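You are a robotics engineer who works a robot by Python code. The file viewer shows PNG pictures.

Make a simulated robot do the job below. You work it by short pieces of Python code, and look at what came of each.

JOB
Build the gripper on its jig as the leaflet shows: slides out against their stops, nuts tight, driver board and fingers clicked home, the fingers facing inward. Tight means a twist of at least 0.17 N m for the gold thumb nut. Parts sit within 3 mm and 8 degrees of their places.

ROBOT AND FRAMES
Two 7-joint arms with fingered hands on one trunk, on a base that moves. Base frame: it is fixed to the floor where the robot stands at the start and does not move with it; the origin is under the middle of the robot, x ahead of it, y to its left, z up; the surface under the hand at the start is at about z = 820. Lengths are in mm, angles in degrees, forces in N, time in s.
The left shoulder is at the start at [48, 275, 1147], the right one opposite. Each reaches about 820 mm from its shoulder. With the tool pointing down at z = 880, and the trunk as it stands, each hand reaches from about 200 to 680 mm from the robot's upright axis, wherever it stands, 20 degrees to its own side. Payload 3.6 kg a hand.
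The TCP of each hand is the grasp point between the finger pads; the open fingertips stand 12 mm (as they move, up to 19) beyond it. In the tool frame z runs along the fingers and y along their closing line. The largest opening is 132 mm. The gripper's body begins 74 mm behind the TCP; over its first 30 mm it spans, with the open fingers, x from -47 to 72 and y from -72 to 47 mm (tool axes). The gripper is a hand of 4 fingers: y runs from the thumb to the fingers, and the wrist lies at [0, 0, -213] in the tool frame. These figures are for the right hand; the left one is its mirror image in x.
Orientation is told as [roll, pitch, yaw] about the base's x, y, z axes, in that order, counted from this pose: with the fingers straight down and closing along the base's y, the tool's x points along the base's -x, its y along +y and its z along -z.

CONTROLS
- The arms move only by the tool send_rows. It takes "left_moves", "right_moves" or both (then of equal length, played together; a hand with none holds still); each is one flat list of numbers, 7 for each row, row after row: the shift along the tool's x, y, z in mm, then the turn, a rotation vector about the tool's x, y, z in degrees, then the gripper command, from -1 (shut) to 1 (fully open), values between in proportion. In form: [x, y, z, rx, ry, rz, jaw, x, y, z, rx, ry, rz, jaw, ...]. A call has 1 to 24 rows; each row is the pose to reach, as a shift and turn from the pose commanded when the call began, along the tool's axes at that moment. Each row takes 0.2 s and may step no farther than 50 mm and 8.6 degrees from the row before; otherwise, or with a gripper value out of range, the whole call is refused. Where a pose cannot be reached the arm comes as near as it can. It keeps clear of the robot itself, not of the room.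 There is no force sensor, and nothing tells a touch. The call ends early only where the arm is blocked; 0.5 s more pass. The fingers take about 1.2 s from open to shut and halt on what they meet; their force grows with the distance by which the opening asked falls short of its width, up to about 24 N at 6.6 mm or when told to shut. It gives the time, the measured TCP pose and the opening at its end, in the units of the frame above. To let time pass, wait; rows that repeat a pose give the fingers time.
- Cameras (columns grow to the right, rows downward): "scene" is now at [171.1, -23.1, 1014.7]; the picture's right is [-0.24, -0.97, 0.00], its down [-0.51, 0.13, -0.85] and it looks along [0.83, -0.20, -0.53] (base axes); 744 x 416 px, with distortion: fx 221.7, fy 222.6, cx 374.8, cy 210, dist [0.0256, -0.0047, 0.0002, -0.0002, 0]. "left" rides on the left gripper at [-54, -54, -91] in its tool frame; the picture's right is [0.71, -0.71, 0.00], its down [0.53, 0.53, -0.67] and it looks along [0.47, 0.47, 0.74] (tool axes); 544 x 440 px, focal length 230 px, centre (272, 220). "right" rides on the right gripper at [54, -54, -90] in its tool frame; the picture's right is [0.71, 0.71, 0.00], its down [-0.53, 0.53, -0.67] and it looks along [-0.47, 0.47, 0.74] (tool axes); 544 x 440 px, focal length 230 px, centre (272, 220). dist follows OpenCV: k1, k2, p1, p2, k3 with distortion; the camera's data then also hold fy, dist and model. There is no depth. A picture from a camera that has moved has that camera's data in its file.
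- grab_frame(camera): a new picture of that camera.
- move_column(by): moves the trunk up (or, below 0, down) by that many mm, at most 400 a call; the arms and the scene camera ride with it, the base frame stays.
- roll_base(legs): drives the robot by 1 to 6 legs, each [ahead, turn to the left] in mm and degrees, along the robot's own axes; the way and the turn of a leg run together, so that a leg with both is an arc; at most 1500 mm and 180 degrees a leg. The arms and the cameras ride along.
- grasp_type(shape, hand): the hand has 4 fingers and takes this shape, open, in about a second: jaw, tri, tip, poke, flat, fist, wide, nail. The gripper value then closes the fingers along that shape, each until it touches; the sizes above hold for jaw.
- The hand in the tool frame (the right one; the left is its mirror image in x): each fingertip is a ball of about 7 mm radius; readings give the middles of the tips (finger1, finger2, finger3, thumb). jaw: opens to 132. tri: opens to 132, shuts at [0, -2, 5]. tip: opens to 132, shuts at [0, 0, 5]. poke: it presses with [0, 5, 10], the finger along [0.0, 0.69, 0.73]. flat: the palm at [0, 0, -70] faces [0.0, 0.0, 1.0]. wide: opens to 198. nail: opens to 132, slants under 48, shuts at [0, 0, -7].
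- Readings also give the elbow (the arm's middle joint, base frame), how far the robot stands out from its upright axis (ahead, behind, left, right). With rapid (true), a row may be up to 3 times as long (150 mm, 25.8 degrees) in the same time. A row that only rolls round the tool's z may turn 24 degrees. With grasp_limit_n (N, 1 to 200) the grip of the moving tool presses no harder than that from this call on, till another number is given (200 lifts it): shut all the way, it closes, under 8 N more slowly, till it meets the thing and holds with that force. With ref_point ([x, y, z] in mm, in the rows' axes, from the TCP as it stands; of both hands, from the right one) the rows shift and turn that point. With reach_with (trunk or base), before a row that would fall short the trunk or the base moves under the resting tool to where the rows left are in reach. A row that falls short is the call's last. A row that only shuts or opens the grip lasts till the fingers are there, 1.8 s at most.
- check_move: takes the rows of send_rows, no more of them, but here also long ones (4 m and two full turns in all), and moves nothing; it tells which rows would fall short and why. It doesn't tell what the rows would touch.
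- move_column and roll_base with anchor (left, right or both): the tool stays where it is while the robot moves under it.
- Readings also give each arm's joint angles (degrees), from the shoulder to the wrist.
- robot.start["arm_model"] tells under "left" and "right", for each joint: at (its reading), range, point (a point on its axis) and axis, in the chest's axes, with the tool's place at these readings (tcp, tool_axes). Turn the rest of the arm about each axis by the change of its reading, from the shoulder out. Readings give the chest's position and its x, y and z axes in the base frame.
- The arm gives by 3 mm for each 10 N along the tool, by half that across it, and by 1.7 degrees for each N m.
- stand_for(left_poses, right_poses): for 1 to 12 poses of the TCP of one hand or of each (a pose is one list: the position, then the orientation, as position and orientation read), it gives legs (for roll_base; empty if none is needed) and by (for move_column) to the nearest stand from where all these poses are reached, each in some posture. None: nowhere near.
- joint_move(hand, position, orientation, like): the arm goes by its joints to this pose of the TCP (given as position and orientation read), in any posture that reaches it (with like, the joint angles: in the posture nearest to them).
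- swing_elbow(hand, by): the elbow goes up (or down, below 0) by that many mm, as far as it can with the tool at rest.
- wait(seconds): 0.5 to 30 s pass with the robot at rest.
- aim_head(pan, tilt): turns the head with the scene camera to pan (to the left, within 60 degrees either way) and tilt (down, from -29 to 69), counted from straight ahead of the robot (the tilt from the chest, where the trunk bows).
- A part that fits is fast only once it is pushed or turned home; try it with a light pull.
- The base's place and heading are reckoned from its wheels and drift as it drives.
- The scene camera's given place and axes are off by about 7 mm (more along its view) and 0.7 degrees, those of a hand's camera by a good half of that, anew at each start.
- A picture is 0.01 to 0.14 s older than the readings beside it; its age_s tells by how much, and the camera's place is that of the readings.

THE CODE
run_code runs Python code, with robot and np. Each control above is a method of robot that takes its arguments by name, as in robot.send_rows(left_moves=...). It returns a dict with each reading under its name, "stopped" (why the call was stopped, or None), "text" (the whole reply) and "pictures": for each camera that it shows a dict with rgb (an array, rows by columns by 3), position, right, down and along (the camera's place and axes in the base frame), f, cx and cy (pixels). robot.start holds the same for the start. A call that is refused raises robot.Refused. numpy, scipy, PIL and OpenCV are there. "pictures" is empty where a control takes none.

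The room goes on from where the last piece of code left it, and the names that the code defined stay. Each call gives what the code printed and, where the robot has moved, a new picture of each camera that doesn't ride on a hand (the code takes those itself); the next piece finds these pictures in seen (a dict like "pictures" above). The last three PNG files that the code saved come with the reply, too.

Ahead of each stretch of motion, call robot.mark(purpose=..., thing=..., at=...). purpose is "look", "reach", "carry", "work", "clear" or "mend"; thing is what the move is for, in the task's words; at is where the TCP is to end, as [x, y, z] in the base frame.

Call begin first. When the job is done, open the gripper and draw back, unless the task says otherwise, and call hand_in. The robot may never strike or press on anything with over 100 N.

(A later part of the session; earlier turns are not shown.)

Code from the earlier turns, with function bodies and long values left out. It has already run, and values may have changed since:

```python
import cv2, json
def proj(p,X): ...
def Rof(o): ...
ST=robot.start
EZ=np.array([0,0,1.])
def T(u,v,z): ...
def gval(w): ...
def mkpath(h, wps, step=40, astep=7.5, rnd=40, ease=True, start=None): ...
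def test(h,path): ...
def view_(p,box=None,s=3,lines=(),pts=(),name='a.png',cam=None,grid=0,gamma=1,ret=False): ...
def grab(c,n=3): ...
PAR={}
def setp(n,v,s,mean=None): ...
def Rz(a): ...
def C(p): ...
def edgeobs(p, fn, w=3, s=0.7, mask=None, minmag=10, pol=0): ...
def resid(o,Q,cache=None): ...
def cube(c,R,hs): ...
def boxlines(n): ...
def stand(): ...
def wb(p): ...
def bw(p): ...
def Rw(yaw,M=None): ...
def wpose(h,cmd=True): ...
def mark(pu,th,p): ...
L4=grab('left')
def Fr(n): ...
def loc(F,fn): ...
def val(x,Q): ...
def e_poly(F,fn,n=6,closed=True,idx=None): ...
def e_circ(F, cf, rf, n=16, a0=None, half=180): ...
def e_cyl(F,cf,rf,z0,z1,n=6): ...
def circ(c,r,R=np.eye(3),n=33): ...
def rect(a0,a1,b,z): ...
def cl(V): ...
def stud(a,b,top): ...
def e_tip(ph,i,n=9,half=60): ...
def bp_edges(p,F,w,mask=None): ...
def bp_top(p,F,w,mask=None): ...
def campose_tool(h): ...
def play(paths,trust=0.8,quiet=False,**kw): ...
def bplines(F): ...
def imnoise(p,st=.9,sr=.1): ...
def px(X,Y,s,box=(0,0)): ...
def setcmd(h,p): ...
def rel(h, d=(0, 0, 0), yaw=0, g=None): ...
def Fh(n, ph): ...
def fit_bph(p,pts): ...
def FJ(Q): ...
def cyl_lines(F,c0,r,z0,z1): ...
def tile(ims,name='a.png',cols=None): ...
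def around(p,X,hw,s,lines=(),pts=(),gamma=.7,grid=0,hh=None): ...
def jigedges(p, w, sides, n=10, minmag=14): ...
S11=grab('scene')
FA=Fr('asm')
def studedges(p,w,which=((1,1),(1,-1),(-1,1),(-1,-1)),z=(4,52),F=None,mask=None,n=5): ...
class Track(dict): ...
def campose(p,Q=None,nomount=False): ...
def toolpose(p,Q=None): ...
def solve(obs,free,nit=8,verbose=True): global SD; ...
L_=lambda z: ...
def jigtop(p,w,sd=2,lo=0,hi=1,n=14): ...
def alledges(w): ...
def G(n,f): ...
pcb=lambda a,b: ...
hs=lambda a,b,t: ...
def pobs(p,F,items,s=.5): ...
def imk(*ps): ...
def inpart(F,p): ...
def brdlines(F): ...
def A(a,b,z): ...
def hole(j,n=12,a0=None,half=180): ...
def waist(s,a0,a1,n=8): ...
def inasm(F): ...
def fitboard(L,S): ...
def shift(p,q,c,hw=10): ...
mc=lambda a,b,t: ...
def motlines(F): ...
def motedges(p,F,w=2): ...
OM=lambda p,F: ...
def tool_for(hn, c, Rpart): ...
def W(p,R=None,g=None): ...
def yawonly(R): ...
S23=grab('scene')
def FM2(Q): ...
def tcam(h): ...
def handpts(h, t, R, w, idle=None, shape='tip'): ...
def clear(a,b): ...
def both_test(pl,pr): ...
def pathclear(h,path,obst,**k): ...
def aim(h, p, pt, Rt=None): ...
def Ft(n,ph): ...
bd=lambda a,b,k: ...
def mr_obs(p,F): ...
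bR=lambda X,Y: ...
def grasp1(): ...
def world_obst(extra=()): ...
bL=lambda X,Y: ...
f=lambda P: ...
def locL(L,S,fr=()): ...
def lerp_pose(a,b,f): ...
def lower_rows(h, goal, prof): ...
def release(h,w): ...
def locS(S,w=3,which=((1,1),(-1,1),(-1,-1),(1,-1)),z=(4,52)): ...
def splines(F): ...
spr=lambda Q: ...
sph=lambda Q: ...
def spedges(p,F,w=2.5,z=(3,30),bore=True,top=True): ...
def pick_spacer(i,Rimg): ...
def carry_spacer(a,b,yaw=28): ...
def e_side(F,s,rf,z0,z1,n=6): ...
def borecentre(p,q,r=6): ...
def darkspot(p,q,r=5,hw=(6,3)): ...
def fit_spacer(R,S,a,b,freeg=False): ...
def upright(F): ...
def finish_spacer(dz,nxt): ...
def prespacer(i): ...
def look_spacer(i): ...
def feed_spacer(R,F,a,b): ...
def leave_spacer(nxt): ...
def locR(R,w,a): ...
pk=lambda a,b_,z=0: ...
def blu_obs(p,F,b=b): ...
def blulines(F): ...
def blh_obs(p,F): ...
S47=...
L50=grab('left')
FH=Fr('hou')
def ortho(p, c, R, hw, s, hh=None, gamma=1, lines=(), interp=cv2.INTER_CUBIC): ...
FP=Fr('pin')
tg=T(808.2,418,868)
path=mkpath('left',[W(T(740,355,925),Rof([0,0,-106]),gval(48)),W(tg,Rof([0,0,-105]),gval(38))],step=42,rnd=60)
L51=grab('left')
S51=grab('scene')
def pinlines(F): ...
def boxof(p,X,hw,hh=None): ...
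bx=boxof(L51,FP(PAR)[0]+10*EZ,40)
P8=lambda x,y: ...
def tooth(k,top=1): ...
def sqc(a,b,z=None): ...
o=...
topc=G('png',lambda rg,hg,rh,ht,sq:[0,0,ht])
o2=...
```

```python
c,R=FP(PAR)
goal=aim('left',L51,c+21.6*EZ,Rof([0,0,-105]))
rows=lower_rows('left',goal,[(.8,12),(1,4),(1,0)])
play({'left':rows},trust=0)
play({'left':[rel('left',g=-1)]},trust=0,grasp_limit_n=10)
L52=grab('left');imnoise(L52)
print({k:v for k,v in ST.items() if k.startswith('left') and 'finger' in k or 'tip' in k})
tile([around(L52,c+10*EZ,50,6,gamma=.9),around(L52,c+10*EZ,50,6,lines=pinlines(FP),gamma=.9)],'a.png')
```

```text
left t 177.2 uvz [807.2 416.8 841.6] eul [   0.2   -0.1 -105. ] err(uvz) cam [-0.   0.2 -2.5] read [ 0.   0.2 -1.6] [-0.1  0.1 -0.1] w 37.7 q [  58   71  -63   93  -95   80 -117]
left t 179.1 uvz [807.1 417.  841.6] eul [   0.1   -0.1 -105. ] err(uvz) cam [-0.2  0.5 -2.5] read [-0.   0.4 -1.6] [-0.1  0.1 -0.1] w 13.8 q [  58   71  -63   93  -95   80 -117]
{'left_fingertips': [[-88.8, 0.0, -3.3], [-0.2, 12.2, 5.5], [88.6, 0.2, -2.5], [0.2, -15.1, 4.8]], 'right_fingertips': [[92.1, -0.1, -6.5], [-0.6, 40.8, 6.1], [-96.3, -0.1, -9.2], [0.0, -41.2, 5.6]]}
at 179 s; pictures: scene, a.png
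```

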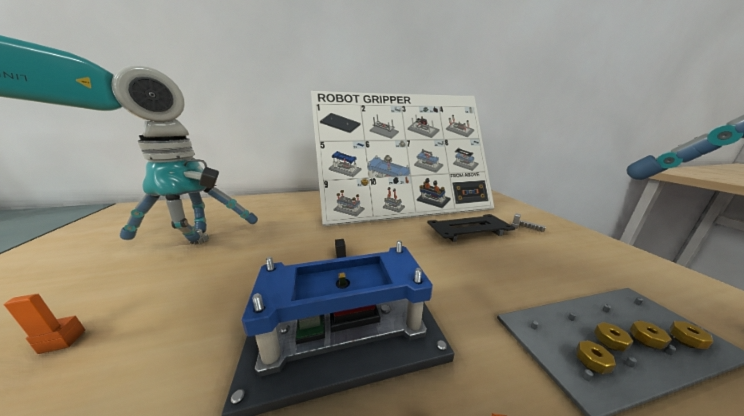

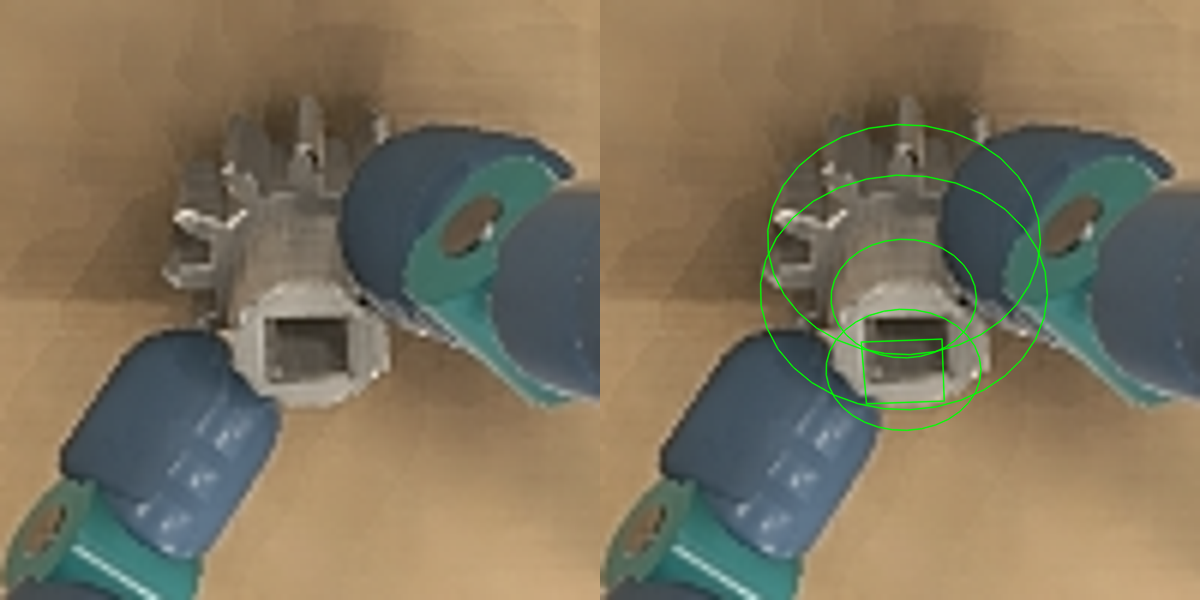

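```python
EXTRA=[np.r_[A(a,b,52),2] for a in np.arange(-76,77,8) for b in(-32,-16,0,16,32)]
t0=wpose('left')[0]
tg=A(0,0,77+21.3)+np.array([0,0,2])
path=mkpath('left',[W(t0+45*EZ,Rof([0,0,-103])),W(T(660,280,950),Rof([0,0,-82])),W(tg,Rof([0,0,-68]))],step=38,rnd=45)
print(len(path),test('left',path),pathclear('left',path,world_obst(EXTRA)))
mark('carry','pinion',A(0,0,44+21.3))
play({'left':path})
L53=grab('left');S53=grab('scene');imnoise(L53);imnoise(S53)
print(ST['left_fingertips'])
view_(L53,None,2,name='b.png')
tile([around(L53,A(0,0,75),60,5,gamma=.8),around(S53,A(0,0,75),37,8,gamma=.8)],'a.png')
```

```text
12 every row is in reach [139.7 141.4 118.9  93.7  79.4  80.9  84.8  61.4  40.9  37.1  24.2  30.9]
left t 182.0 uvz [552.  186.4 937.8] eul [  0.    0.3 -68. ] err(uvz) cam [-0.2  2.  -1.7] read [-0.4  2.  -2.2] [0.3 0.1 0. ] w 13.9 q [ 81  39 -66 120 -91  95 -17]
[[-77.0, 0.8, 3.8], [-0.2, 12.2, 5.5], [74.7, 0.4, 3.4], [0.2, -15.1, 4.8]]
at 182 s; pictures: scene, b.png, a.png
```

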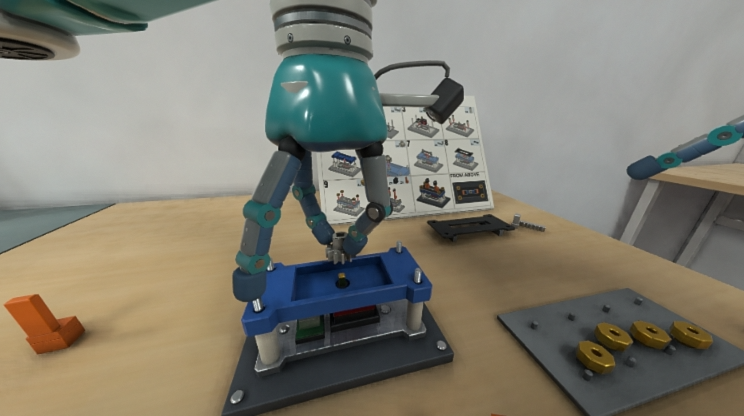

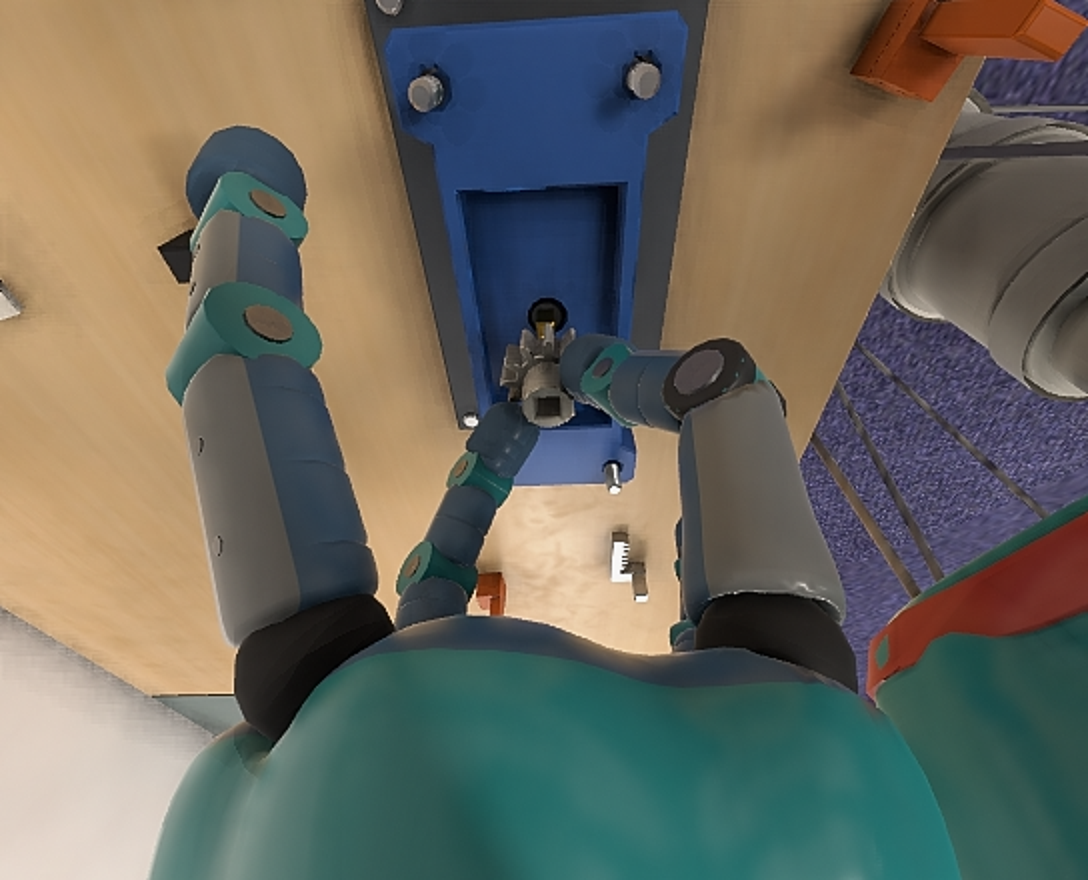

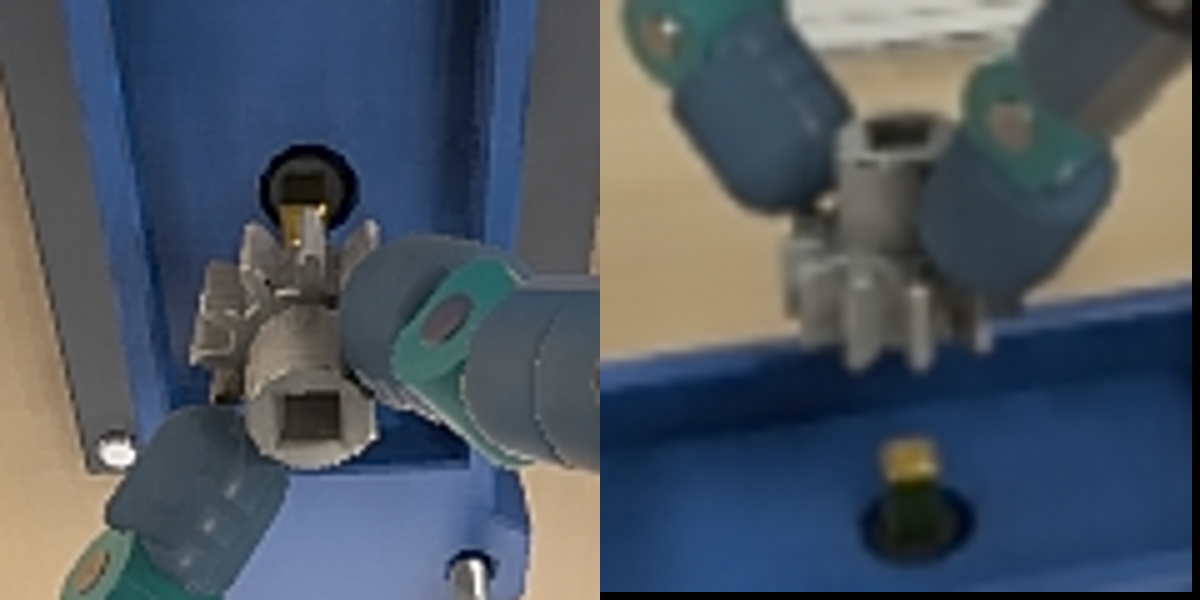

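```python
def houlines():
    c,R=FH(PAR);L=blulines(FH)
    return L+[circ(A(66.05*a,25*b,66.16),2.93) for a in(1,-1) for b in(1,-1)]
view_(L53,(170,0,370,270),4,lines=houlines(),cam=C(L53),name='a.png',gamma=.7,grid=20)
view_(L53,(235,135,310,225),12,cam=C(L53),name='b.png',gamma=.8,grid=10)
view_(S53,(310,220,375,300),12,cam=C(S53),name='c.png',gamma=.7,grid=10)
```

```text
at 182 s; pictures: a.png, b.png, c.png
```

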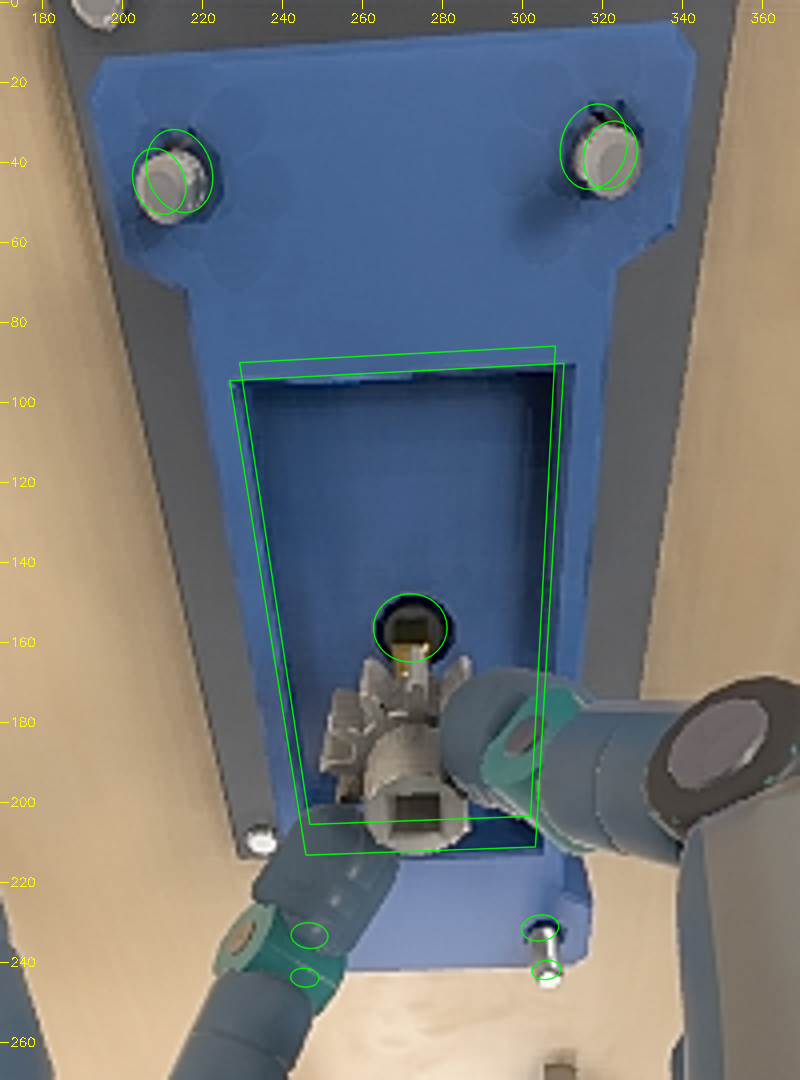

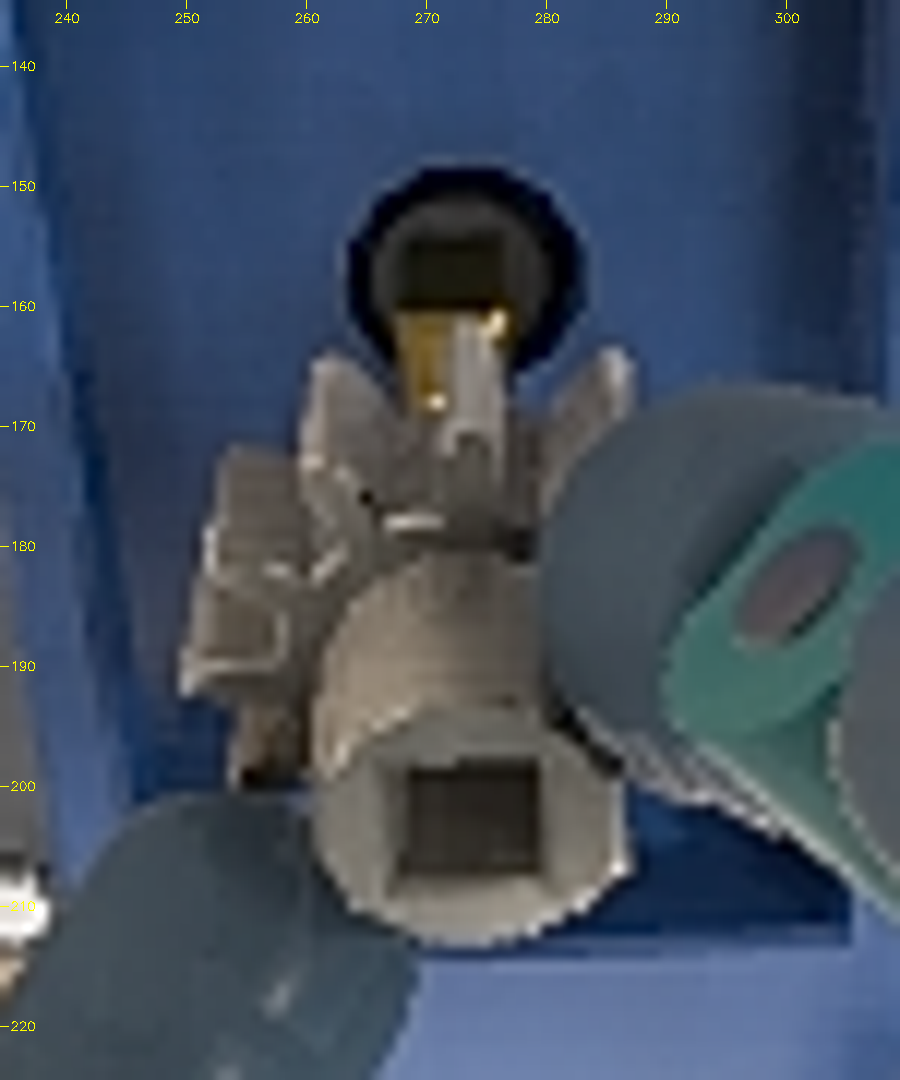

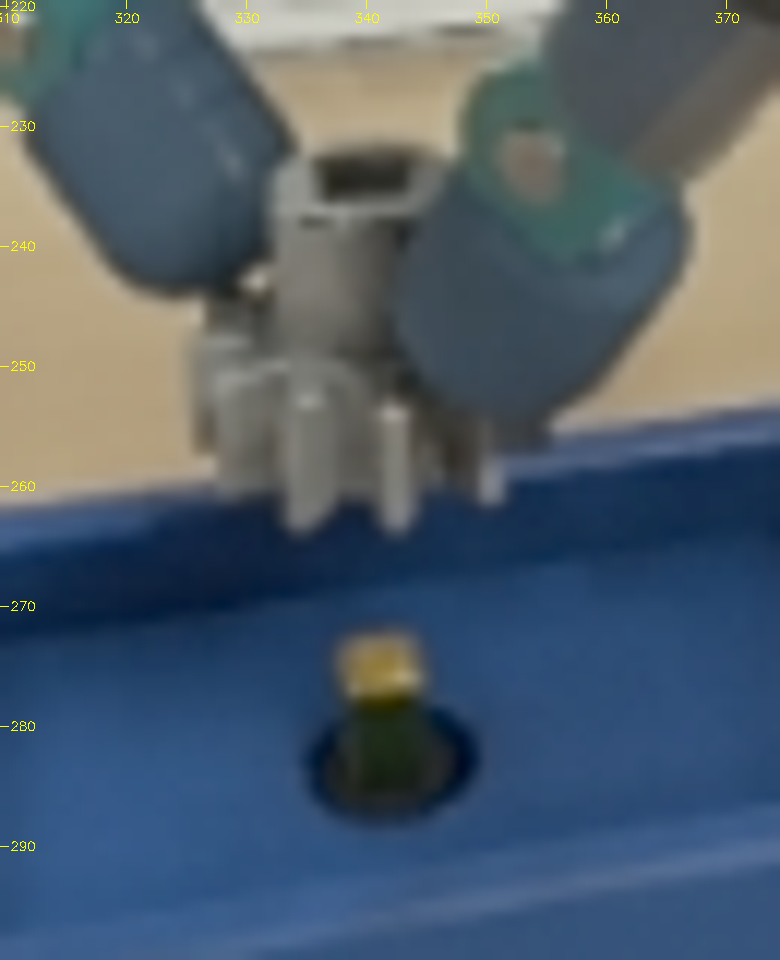

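```python
setp('hou',PAR['hou'],[.7,.7,.7,.4,.3,.3])
setp('shf',[0,0,0,3,51.5,53],[1,1,3,.2,1,1])
def FS(Q): c,R=FA(Q);v=Q['shf'];return c+R@[v[0],v[1],0],R@Rz(v[2])
pk=G('blg',lambda l,w,d,h,r,rc:rect(-l,l,w,0))
setp('blg',PAR['blg'],[.3,.3,.3,.3,.3,.4]);setp('png',PAR['png'],[.2,.4,.2,.4,.1])
setp('pih',[0,-1.4,21.3,-42,0,0],[1.5,1.5,1.5,6,3,3])
FPH=Fh('pih',L53);c,R=FPH(PAR);print(np.degrees(np.arctan2(R[1,0],R[0,0])))
b4=lambda x,y:px(x,y,4,(170,0));bL=lambda x,y:px(x,y,12,(235,135));bS=lambda x,y:px(x,y,12,(310,220));b50=lambda x,y:px(x,y,4,(110,0))
for a in(1,-1):
    for b in(1,-1): print(a,b,proj(C(L53),loc(FA,stud(a,b,1))(PAR)).round(),proj(C(S53),loc(FA,stud(a,b,1))(PAR)).round())
for k in range(-6,6): print(k,proj(C(L53),loc(FPH,tooth(k,0))(PAR)).round(),proj(C(S53),loc(FPH,tooth(k,0))(PAR)).round())
view_(S53,(235,225,445,345),6,cam=C(S53),name='a.png',gamma=.7,grid=20,lines=houlines())
```

```text
-109.98254727915794
1 1 [[306. 242.]] [[255. 296.]]
1 -1 [[246. 244.]] [[268. 258.]]
-1 1 [[322.  38.]] [[418. 269.]]
-1 -1 [[209.  45.]] [[398. 241.]]
-6 [[275. 202.]] [[323. 256.]]
-5 [[286. 200.]] [[325. 260.]]
-4 [[294. 193.]] [[332. 263.]]
-3 [[297. 183.]] [[340. 263.]]
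-2 [[294. 173.]] [[348. 261.]]
-1 [[286. 166.]] [[353. 257.]]
0 [[273. 163.]] [[354. 252.]]
1 [[261. 167.]] [[351. 248.]]
2 [[253. 175.]] [[344. 246.]]
3 [[252. 185.]] [[337. 246.]]
4 [[256. 194.]] [[330. 248.]]
5 [[264. 200.]] [[325. 252.]]
at 182 s; pictures: a.png
```

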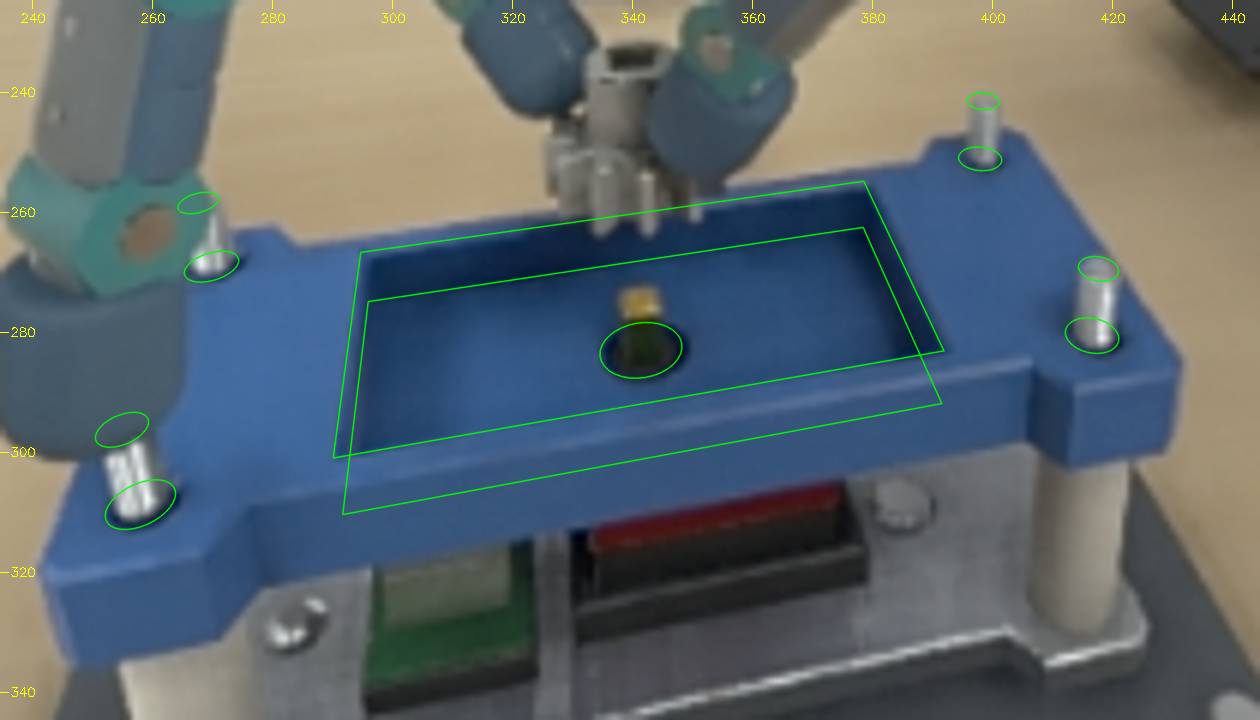

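```python
OH=[]
OH+=pobs(L53,FA,[(stud(-1,-1,1),b4(158,190)),(stud(-1,1,1),b4(613,165)),(stud(1,1,1),b4(548,978))],.6)
OH+=pobs(L50,FA,[(stud(-1,1,1),b50(417,207)),(stud(-1,-1,1),b50(208,503)),(stud(1,1,1),b50(997,830)),(stud(1,-1,1),b50(787,958))],.6)
for it in range(2):
    E=[edgeobs(L53,e_poly(FH,pk,10),2.5,minmag=8),edgeobs(L50,e_poly(FH,pk,10),2.5,minmag=8),edgeobs(S51,e_poly(FH,pk,10),2,minmag=6),edgeobs(S53,e_poly(FH,pk,10),2,minmag=6)]
    # mask out what the fingers hide in L53
    m=np.zeros((440,544),bool);m[160:220,275:]=True;m[195:260,230:290]=True
    E[0]=edgeobs(L53,e_poly(FH,pk,10),2.5,minmag=8,mask=m)
    hc=e_circ(FH,G('blg',lambda l,w,d,h,r,rc:[0,0,-d]),lambda Q:Q['blg'][5],12,0,100)
    E+=[edgeobs(p,hc,2,minmag=8) for p in(L53,L50,S51,S53)]
    for p in(S51,S53): E+=studedges(p,2,which=((1,1),(-1,1),(-1,-1)),z=(56,64),n=3)
    solve(OH+E,['hou','blg']+imk(L53,L50,S51,S53),verbose=it==1)
print(inasm(FH),[PAR[k].round(2) for k in imk(L53,L50,S51,S53)])
st=lambda a,b,z:G('shf',lambda x,y,w,s,z1,z2:[a*s,b*s,z1 if z else 44.])
stop=G('shf',lambda x,y,w,s,z1,z2:[0,0,z2])
OS=pobs(L53,FS,[(st(-1,-1,1),bL(398,313)),(st(-1,1,1),bL(507,311))],.4)+pobs(L50,FS,[(stop,b50(651,650))],.5)+pobs(S53,FS,[(stop,bS(380,660))],.4)+pobs(S51,FS,[(stop,bS(380,660))],.5)
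OP=pobs(L53,FPH,[(sqc(1,1),bL(392,760)),(sqc(1,-1),bL(545,757)),(sqc(-1,-1),bL(546,877)),(sqc(-1,1),bL(391,882)),(tooth(0,0),bL(478,315)),(tooth(1,0),bL(325,357)),(tooth(1),bL(313,462)),(tooth(2,0),bL(228,452)),(tooth(2),bL(208,550)),(tooth(3),bL(187,680)),(tooth(-1,0),bL(620,352))],.5)
OP+=pobs(S53,FPH,[(topc,bS(362,178)),(tooth(-4,0),bS(298,532)),(tooth(-3,0),bS(398,535)),(tooth(-2,0),bS(490,505)),(tooth(-4),bS(308,402)),(tooth(-3),bS(396,413))],.5)
solve(OH+E+OS+OP,['hou','blg','shf','pih','png']+imk(L53,L50,S51,S53))
print([np.round(resid(x,PAR),1) for x in OS+OP]);print('pinion in asm',inasm(FPH))
def shl(): c,R=FS(PAR);s=PAR['shf'][3];return cube(c+R@[0,0,(44+PAR['shf'][4])/2],R,[s,s,(PAR['shf'][4]-44)/2])
tile([view_(L53,(240,135,305,225),9,cam=C(L53),lines=pinlines(FPH)+shl(),gamma=.8,ret=True),view_(S53,(315,220,370,300),10,cam=C(S53),lines=pinlines(FPH)+shl(),gamma=.8,ret=True),around(L50,A(0,0,50),18,12,lines=shl())],'a.png')
```

```text
hou [581.2  -15.62 893.03  69.83   0.12   0.18] +- [0.18 0.12 0.36 0.18 0.22 0.24]
blg [43.08 22.74  9.83 15.5   3.7   6.9 ] +- [0.1  0.1  0.21 0.3  0.3  0.1 ]
(array([-0.3 ,  0.64, 53.87]), array([ 0.21, -0.05, -0.22])) [array([ 0.08, -0.63, -1.26, -0.03, -0.  , -0.  ]), array([-1.47,  0.35, -0.79, -0.02,  0.06,  0.06]), array([-0.7 ,  0.97,  0.9 ,  0.  , -0.02,  0.02]), array([-0.14,  0.38,  0.16,  0.  , -0.01,  0.01])]
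hou [581.2  -15.61 892.92  69.83   0.14   0.16] +- [0.17 0.12 0.33 0.18 0.22 0.24]
blg [43.09 22.74  9.84 15.5   3.7   6.91] +- [0.1  0.1  0.21 0.3  0.3  0.1 ]
shf [ 0.1  -0.18 -0.7   2.99 52.43 53.23] +- [0.24 0.25 2.34 0.13 0.6  0.45]
pih [ -0.83  -2.42  21.5  -42.5   -1.44   1.23] +- [0.28 0.2  0.41 0.77 0.73 0.85]
png [13.81  9.37  7.   20.39  3.51] +- [0.13 0.25 0.2  0.28 0.08]
[array([ 0. , -0.1]), array([-0.1, -0.2]), array([0.3, 0.4]), array([-0. ,  0.1]), array([0.3, 0.1]), array([-0.6, -0.2]), array([ 0.1, -0.1]), array([0.2, 0.4]), array([0.2, 0. ]), array([-0.5,  0.1]), array([ 0.1, -0.2]), array([-0. , -0.4]), array([ 0.2, -0.1]), array([0.2, 0.5]), array([-0.1,  0.1]), array([ 0. , -0.1]), array([0.2, 0.4]), array([-0.1, -0.3]), array([-0. , -0.5]), array([ 0.1, -0.3]), array([-1.6,  0.9]), array([-0.4,  0. ])]
pinion in asm (array([-0.8 ,  1.15, 75.65]), array([ -2.05,   0.13, 179.46]))
at 182 s; pictures: a.png
```

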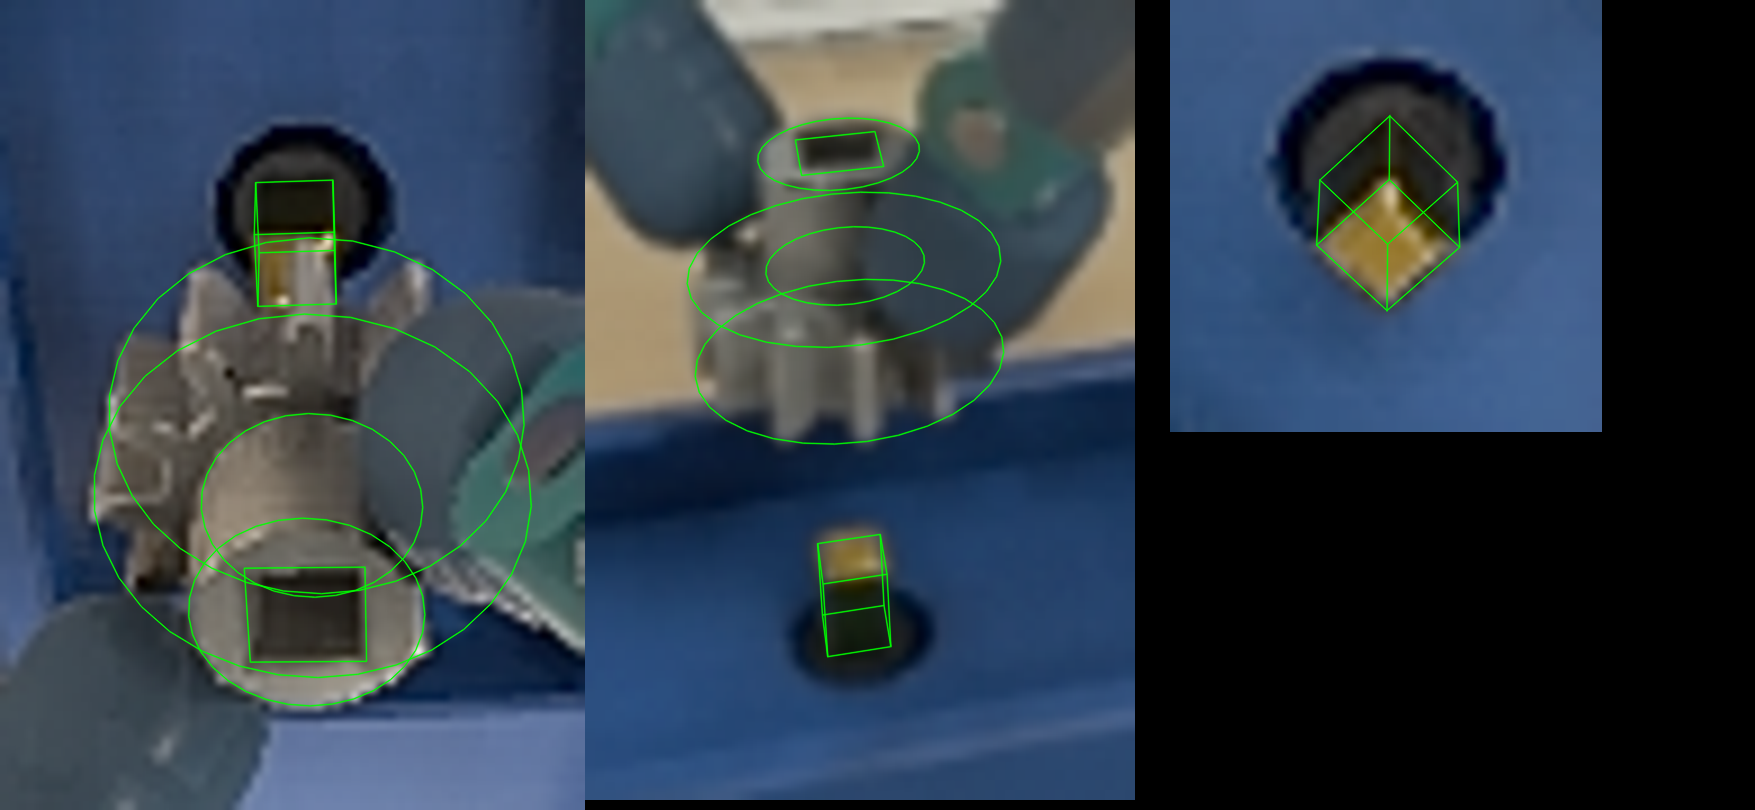

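```python
cs,Rs_=FS(PAR)
pt,Rt=tool_for('pih',cs+55.6*EZ,Rs_@Rz(180))
goal=aim('left',L53,pt,Rt)
play({'left':lower_rows('left',goal,[(.7,10),(1,3),(1,0)])},trust=0)
L54=grab('left');S54=grab('scene');imnoise(L54);imnoise(S54)
def houE(p,mask=None,w=2.5,hole=True,mm=7):
    E=[edgeobs(p,e_poly(FH,pk,10),w,minmag=mm,mask=mask)]
    if hole: E+=[edgeobs(p,hc,2,minmag=8,mask=mask)]
    return E
FP2=Fh('pih',L54)
print(inasm(FP2))
view_(L54,(160,0,380,300),3.5,lines=houlines()+pinlines(FP2),cam=C(L54),name='a.png',gamma=.7,grid=20)
tile([view_(S54,(315,235,370,300),10,cam=C(S54),gamma=.8,ret=True),view_(S54,(315,235,370,300),10,cam=C(S54),lines=pinlines(FP2)+shl(),gamma=.8,ret=True)],'b.png')
```

```text
left t 182.9 uvz [553.6 184.9 917.3] eul [  1.2  -1.5 -67.9] err(uvz) cam [ 1.  -1.1 -1.6] read [ 0.9 -1.3 -1.7] [-0.2  0.2  0.3] w 13.9 q [ 79  38 -68 122 -96  94 -16]
(array([-1.9 , -0.94, 56.65]), array([ -0.02,  -0.39, 179.54]))
at 183 s; pictures: scene, a.png, b.png
```

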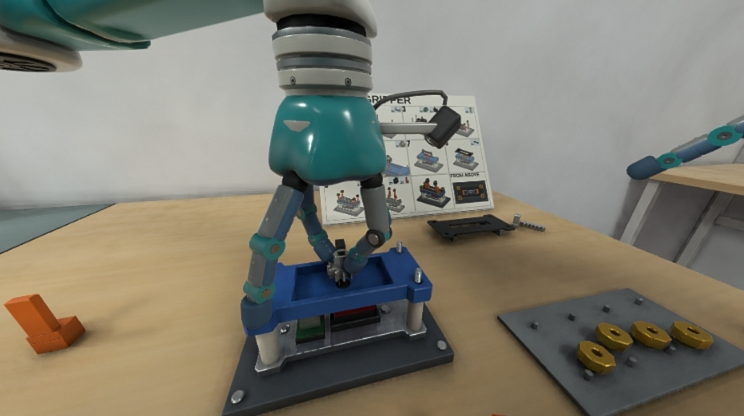

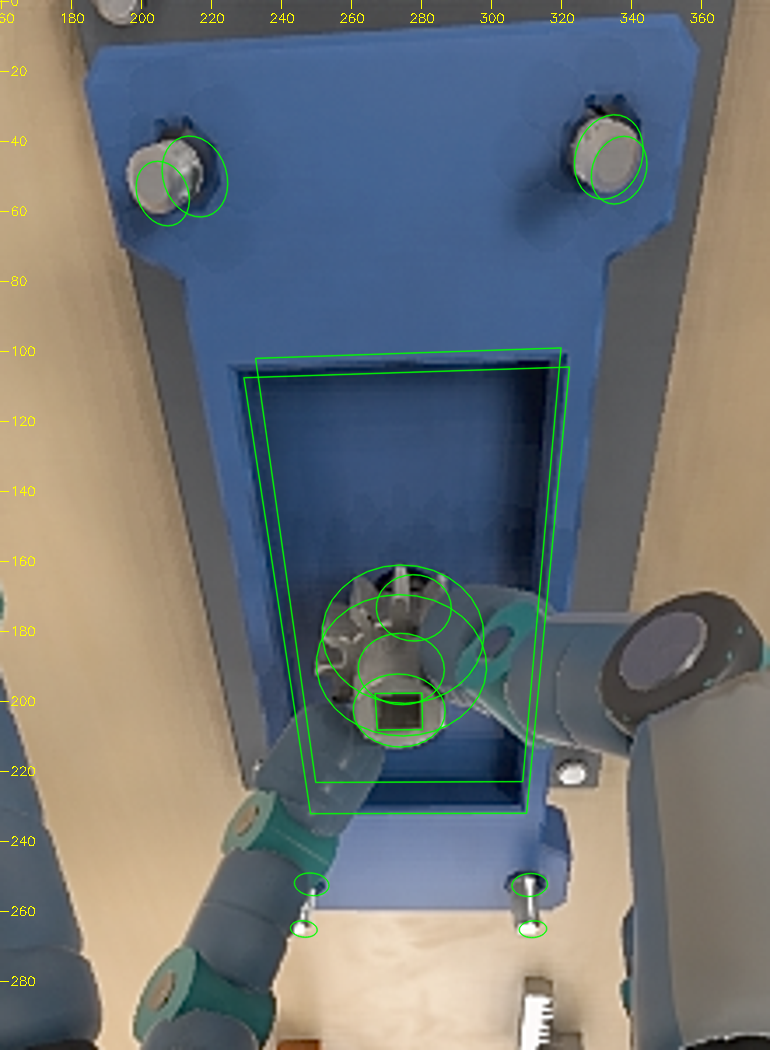

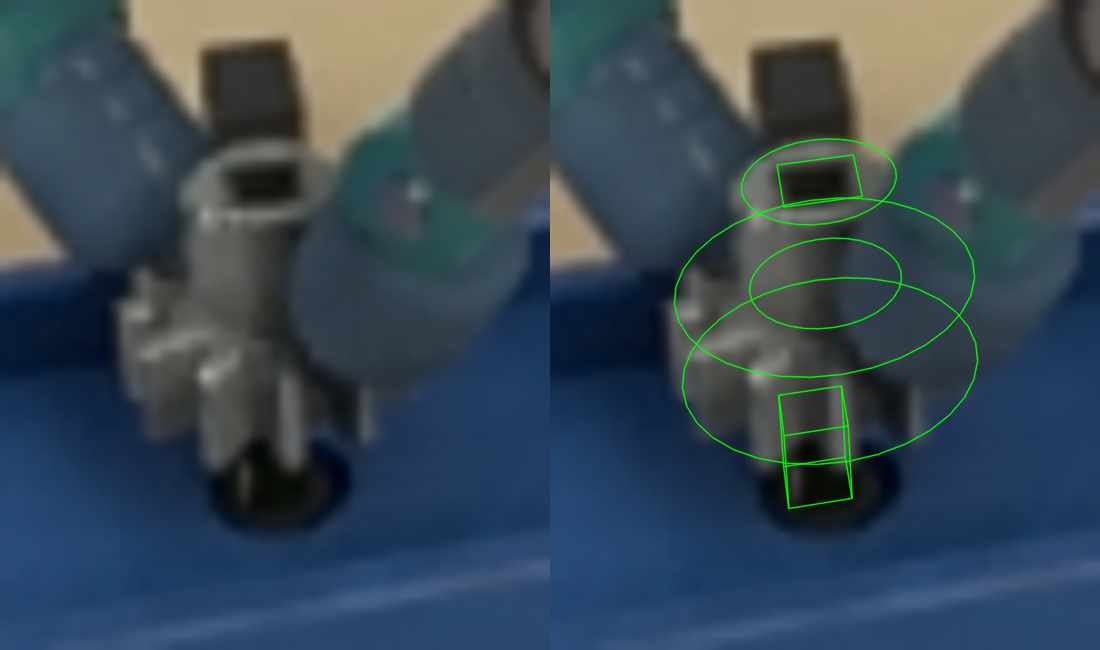

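```python
b35=lambda x,y:px(x,y,3.5,(160,0))
def fingermask(p,h='left',extra=()):
    # blue-grey finger links near the pinch, drawn from the hand model
    m=np.zeros(p['rgb'].shape[:2],np.uint8);c=C(p);return m
O=pobs(L54,FA,[(stud(-1,-1,1),b35(152,180)),(stud(-1,1,1),b35(612,160)),(stud(1,1,1),b35(527,927)),(stud(1,-1,1),b35(301,927))],.7)
solve(O,imk(L54),verbose=False)
m=np.zeros((440,544),bool);m[165:218,275:]=True;m[195:260,230:272]=True
for it in range(2):
    E=houE(L54,m,hole=False,w=2)+houE(S54,hole=False,w=2)+studedges(S54,2,which=((-1,1),(-1,-1)),z=(56,64),n=3)
    bS2=lambda x,y:px(x,y,10,(315,235))
    OP2=pobs(S54,FP2,[(topc,bS2(260,182)),(tooth(-4,0),bS2(215,470)),(tooth(-3,0),bS2(292,470)),(tooth(-2,0),bS2(367,442))],.6)
    solve(O+E+OP2,imk(L54,S54),verbose=False)
print(inasm(FP2),[PAR[k].round(2) for k in imk(L54,S54)],[np.round(resid(x,PAR),1) for x in O+OP2])
view_(L54,(160,0,380,300),3.5,lines=houlines()+pinlines(FP2),cam=C(L54),name='a.png',gamma=.7,grid=20)
```

```text
(array([-0.73, -0.1 , 56.47]), array([ -0.05,  -0.35, 179.58])) [array([-0.33,  1.27, -0.23,  0.05,  0.01,  0.04]), array([ 0.09,  0.64,  0.01,  0.04, -0.01, -0.01])] [array([0.1, 0.3]), array([ 0.2, -0.7]), array([ 0.5, -0.3]), array([-0.7, -0.3]), array([0.5, 0.4]), array([-0.2, -0.2]), array([ 0.1, -0.2]), array([0.1, 0. ])]
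at 183 s; pictures: a.png
```

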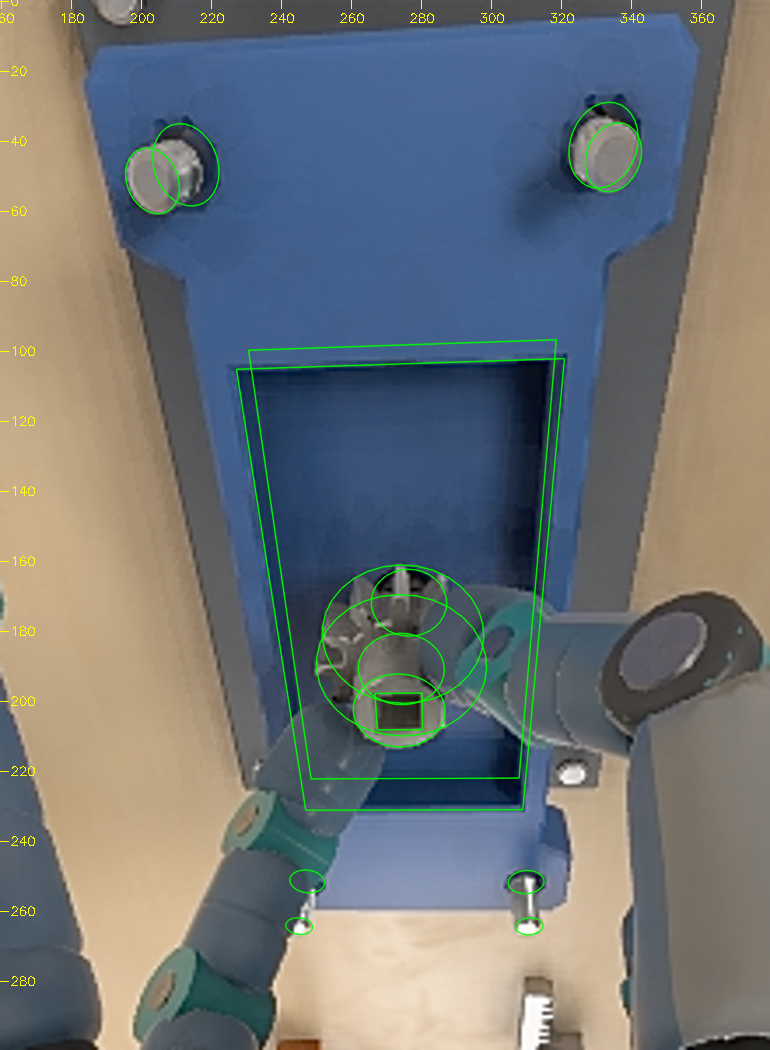

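```python
pt,Rt=tool_for('pih',cs+43.2*EZ,Rs_@Rz(180))
goal=aim('left',L54,pt,None)
play({'left':lower_rows('left',goal,[(1,11.5),(1,8.5),(1,5.5),(1,2.5),(1,0)])},trust=0)
L55=grab('left');S55=grab('scene');imnoise(L55);imnoise(S55)
FP3=Fh('pih',L55);print(inasm(FP3),ST['left_fingertips'])
view_(L55,(160,0,380,300),3.5,lines=houlines()+pinlines(FP3),cam=C(L55),name='a.png',gamma=.7,grid=20)
setp('pi0',np.r_[cs+44*EZ,250],1);FPS=Fr('pi0')
tile([view_(S55,(315,235,370,300),10,cam=C(S55),gamma=.8,ret=True),view_(S55,(315,235,370,300),10,cam=C(S55),lines=pinlines(FPS),gamma=.8,ret=True)],'b.png')
```

```text
left t 184.3 uvz [553.1 187.3 905.1] eul [  1.2  -1.5 -67.9] err(uvz) cam [ 0.4  0.6 -0.5] read [1.2 0.4 0.5] [-0.1  0.2  0.3] w 14.1 q [ 78  38 -70 122 -98  93 -16]
(array([ 0.53, -0.41, 44.46]), array([  0.  ,  -0.31, 179.6 ])) [[-76.0, 0.4, 3.2], [-0.1, 11.7, 5.2], [76.8, 0.0, 2.6], [0.2, -15.1, 4.8]]
at 184 s; pictures: scene, a.png, b.png
```

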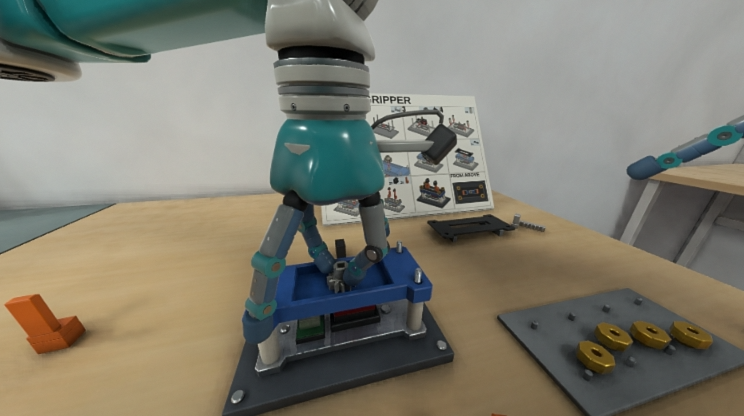

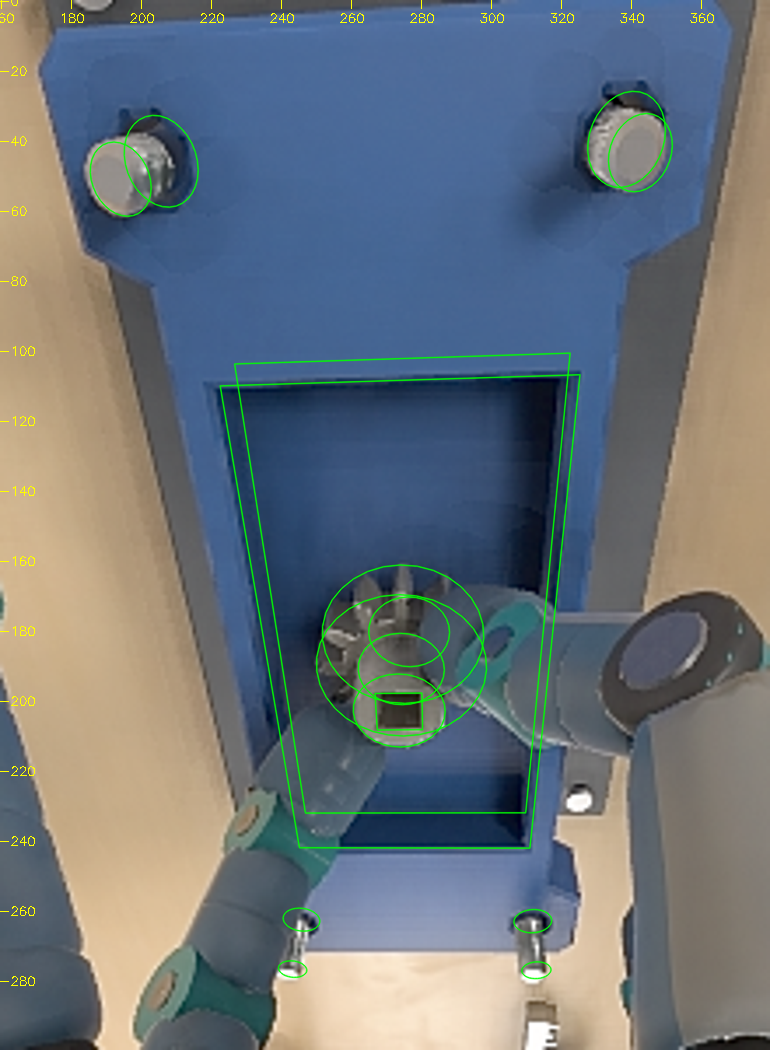

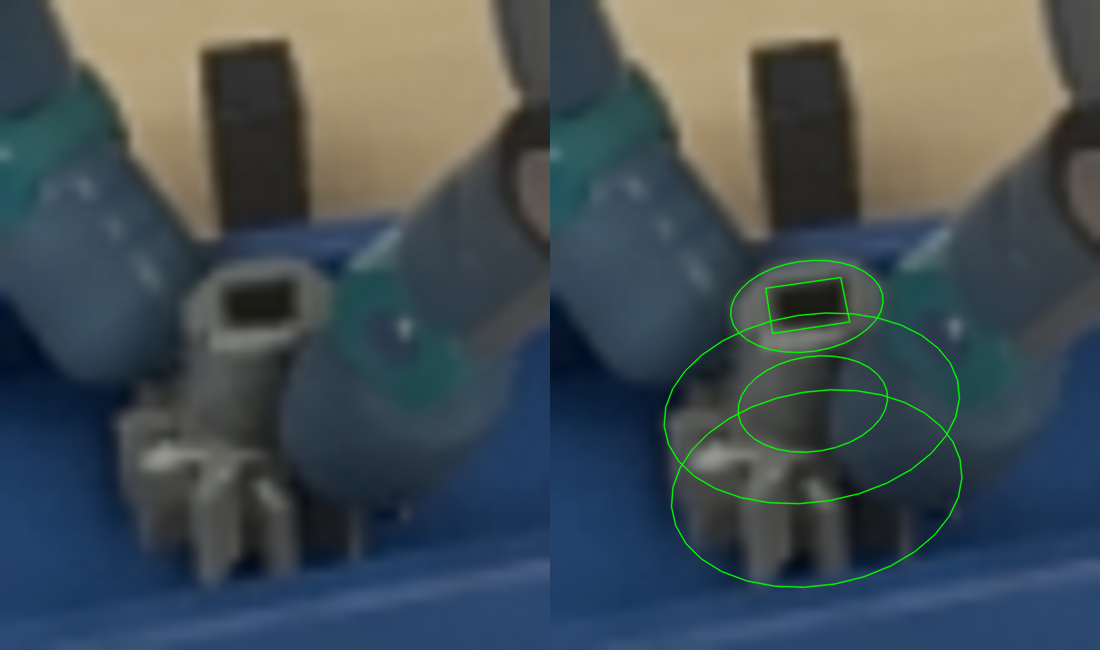

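```python
mark('clear','pinion',A(0,0,110))
release('left',34)
def views(X,kinds='LRS',n=12):
    out=[]
    for k in [k for k in globals() if k[0] in kinds and k[1:].isdigit() and k!='R00']:
        p=globals()[k]
        if not isinstance(p,dict) or 'rgb' not in p: continue
        c=C(p);d=(X-c['position'])@c['along'];q=proj(c,X)[0];H_,W_=p['rgb'].shape[:2]
        if d>10 and 8<q[0]<W_-8 and 8<q[1]<H_-8 and not(k[0] in 'LR' and q[1]>315 and 90<q[0]<470): out.append((round(np.linalg.norm(X-c['position'])),k))
    out.sort();return out[:n]
X1=T(497,420,830);v1=views(X1,n=16);print(v1)
tile([cv2.putText(around(globals()[k],X1,int(50*230/d)+5,300/(2*(int(50*230/d)+5)),gamma=.8),k,(5,20),0,.6,(255,255,0),2) for d,k in v1],'a.png',4)
X2=T(700,-212,830);v2=views(X2,n=16);print(v2)
tile([cv2.putText(around(globals()[k],X2,int(50*230/d)+5,300/(2*(int(50*230/d)+5)),gamma=.8),k,(5,20),0,.6,(255,255,0),2) for d,k in v2],'b.png',4)
```

```text
opened to 34.1 t 185.6
[(255, 'L20'), (260, 'S18'), (262, 'L18'), (269, 'S14'), (270, 'S12'), (270, 'S15'), (270, 'S17'), (271, 'S10'), (272, 'S11'), (272, 'S8'), (272, 'S9'), (281, 'L19'), (307, 'L16'), (309, 'L17'), (312, 'L14'), (318, 'L32')]
[(425, 'R0'), (430, 'R1'), (537, 'S3'), (537, 'S5'), (537, 'S7'), (538, 'S4'), (541, 'S44'), (545, 'S2'), (546, 'S1'), (556, 'S48'), (557, 'S47'), (557, 'S49'), (557, 'S50'), (557, 'S53'), (557, 'S54'), (557, 'S55')]
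at 186 s; pictures: scene, a.png, b.png
```

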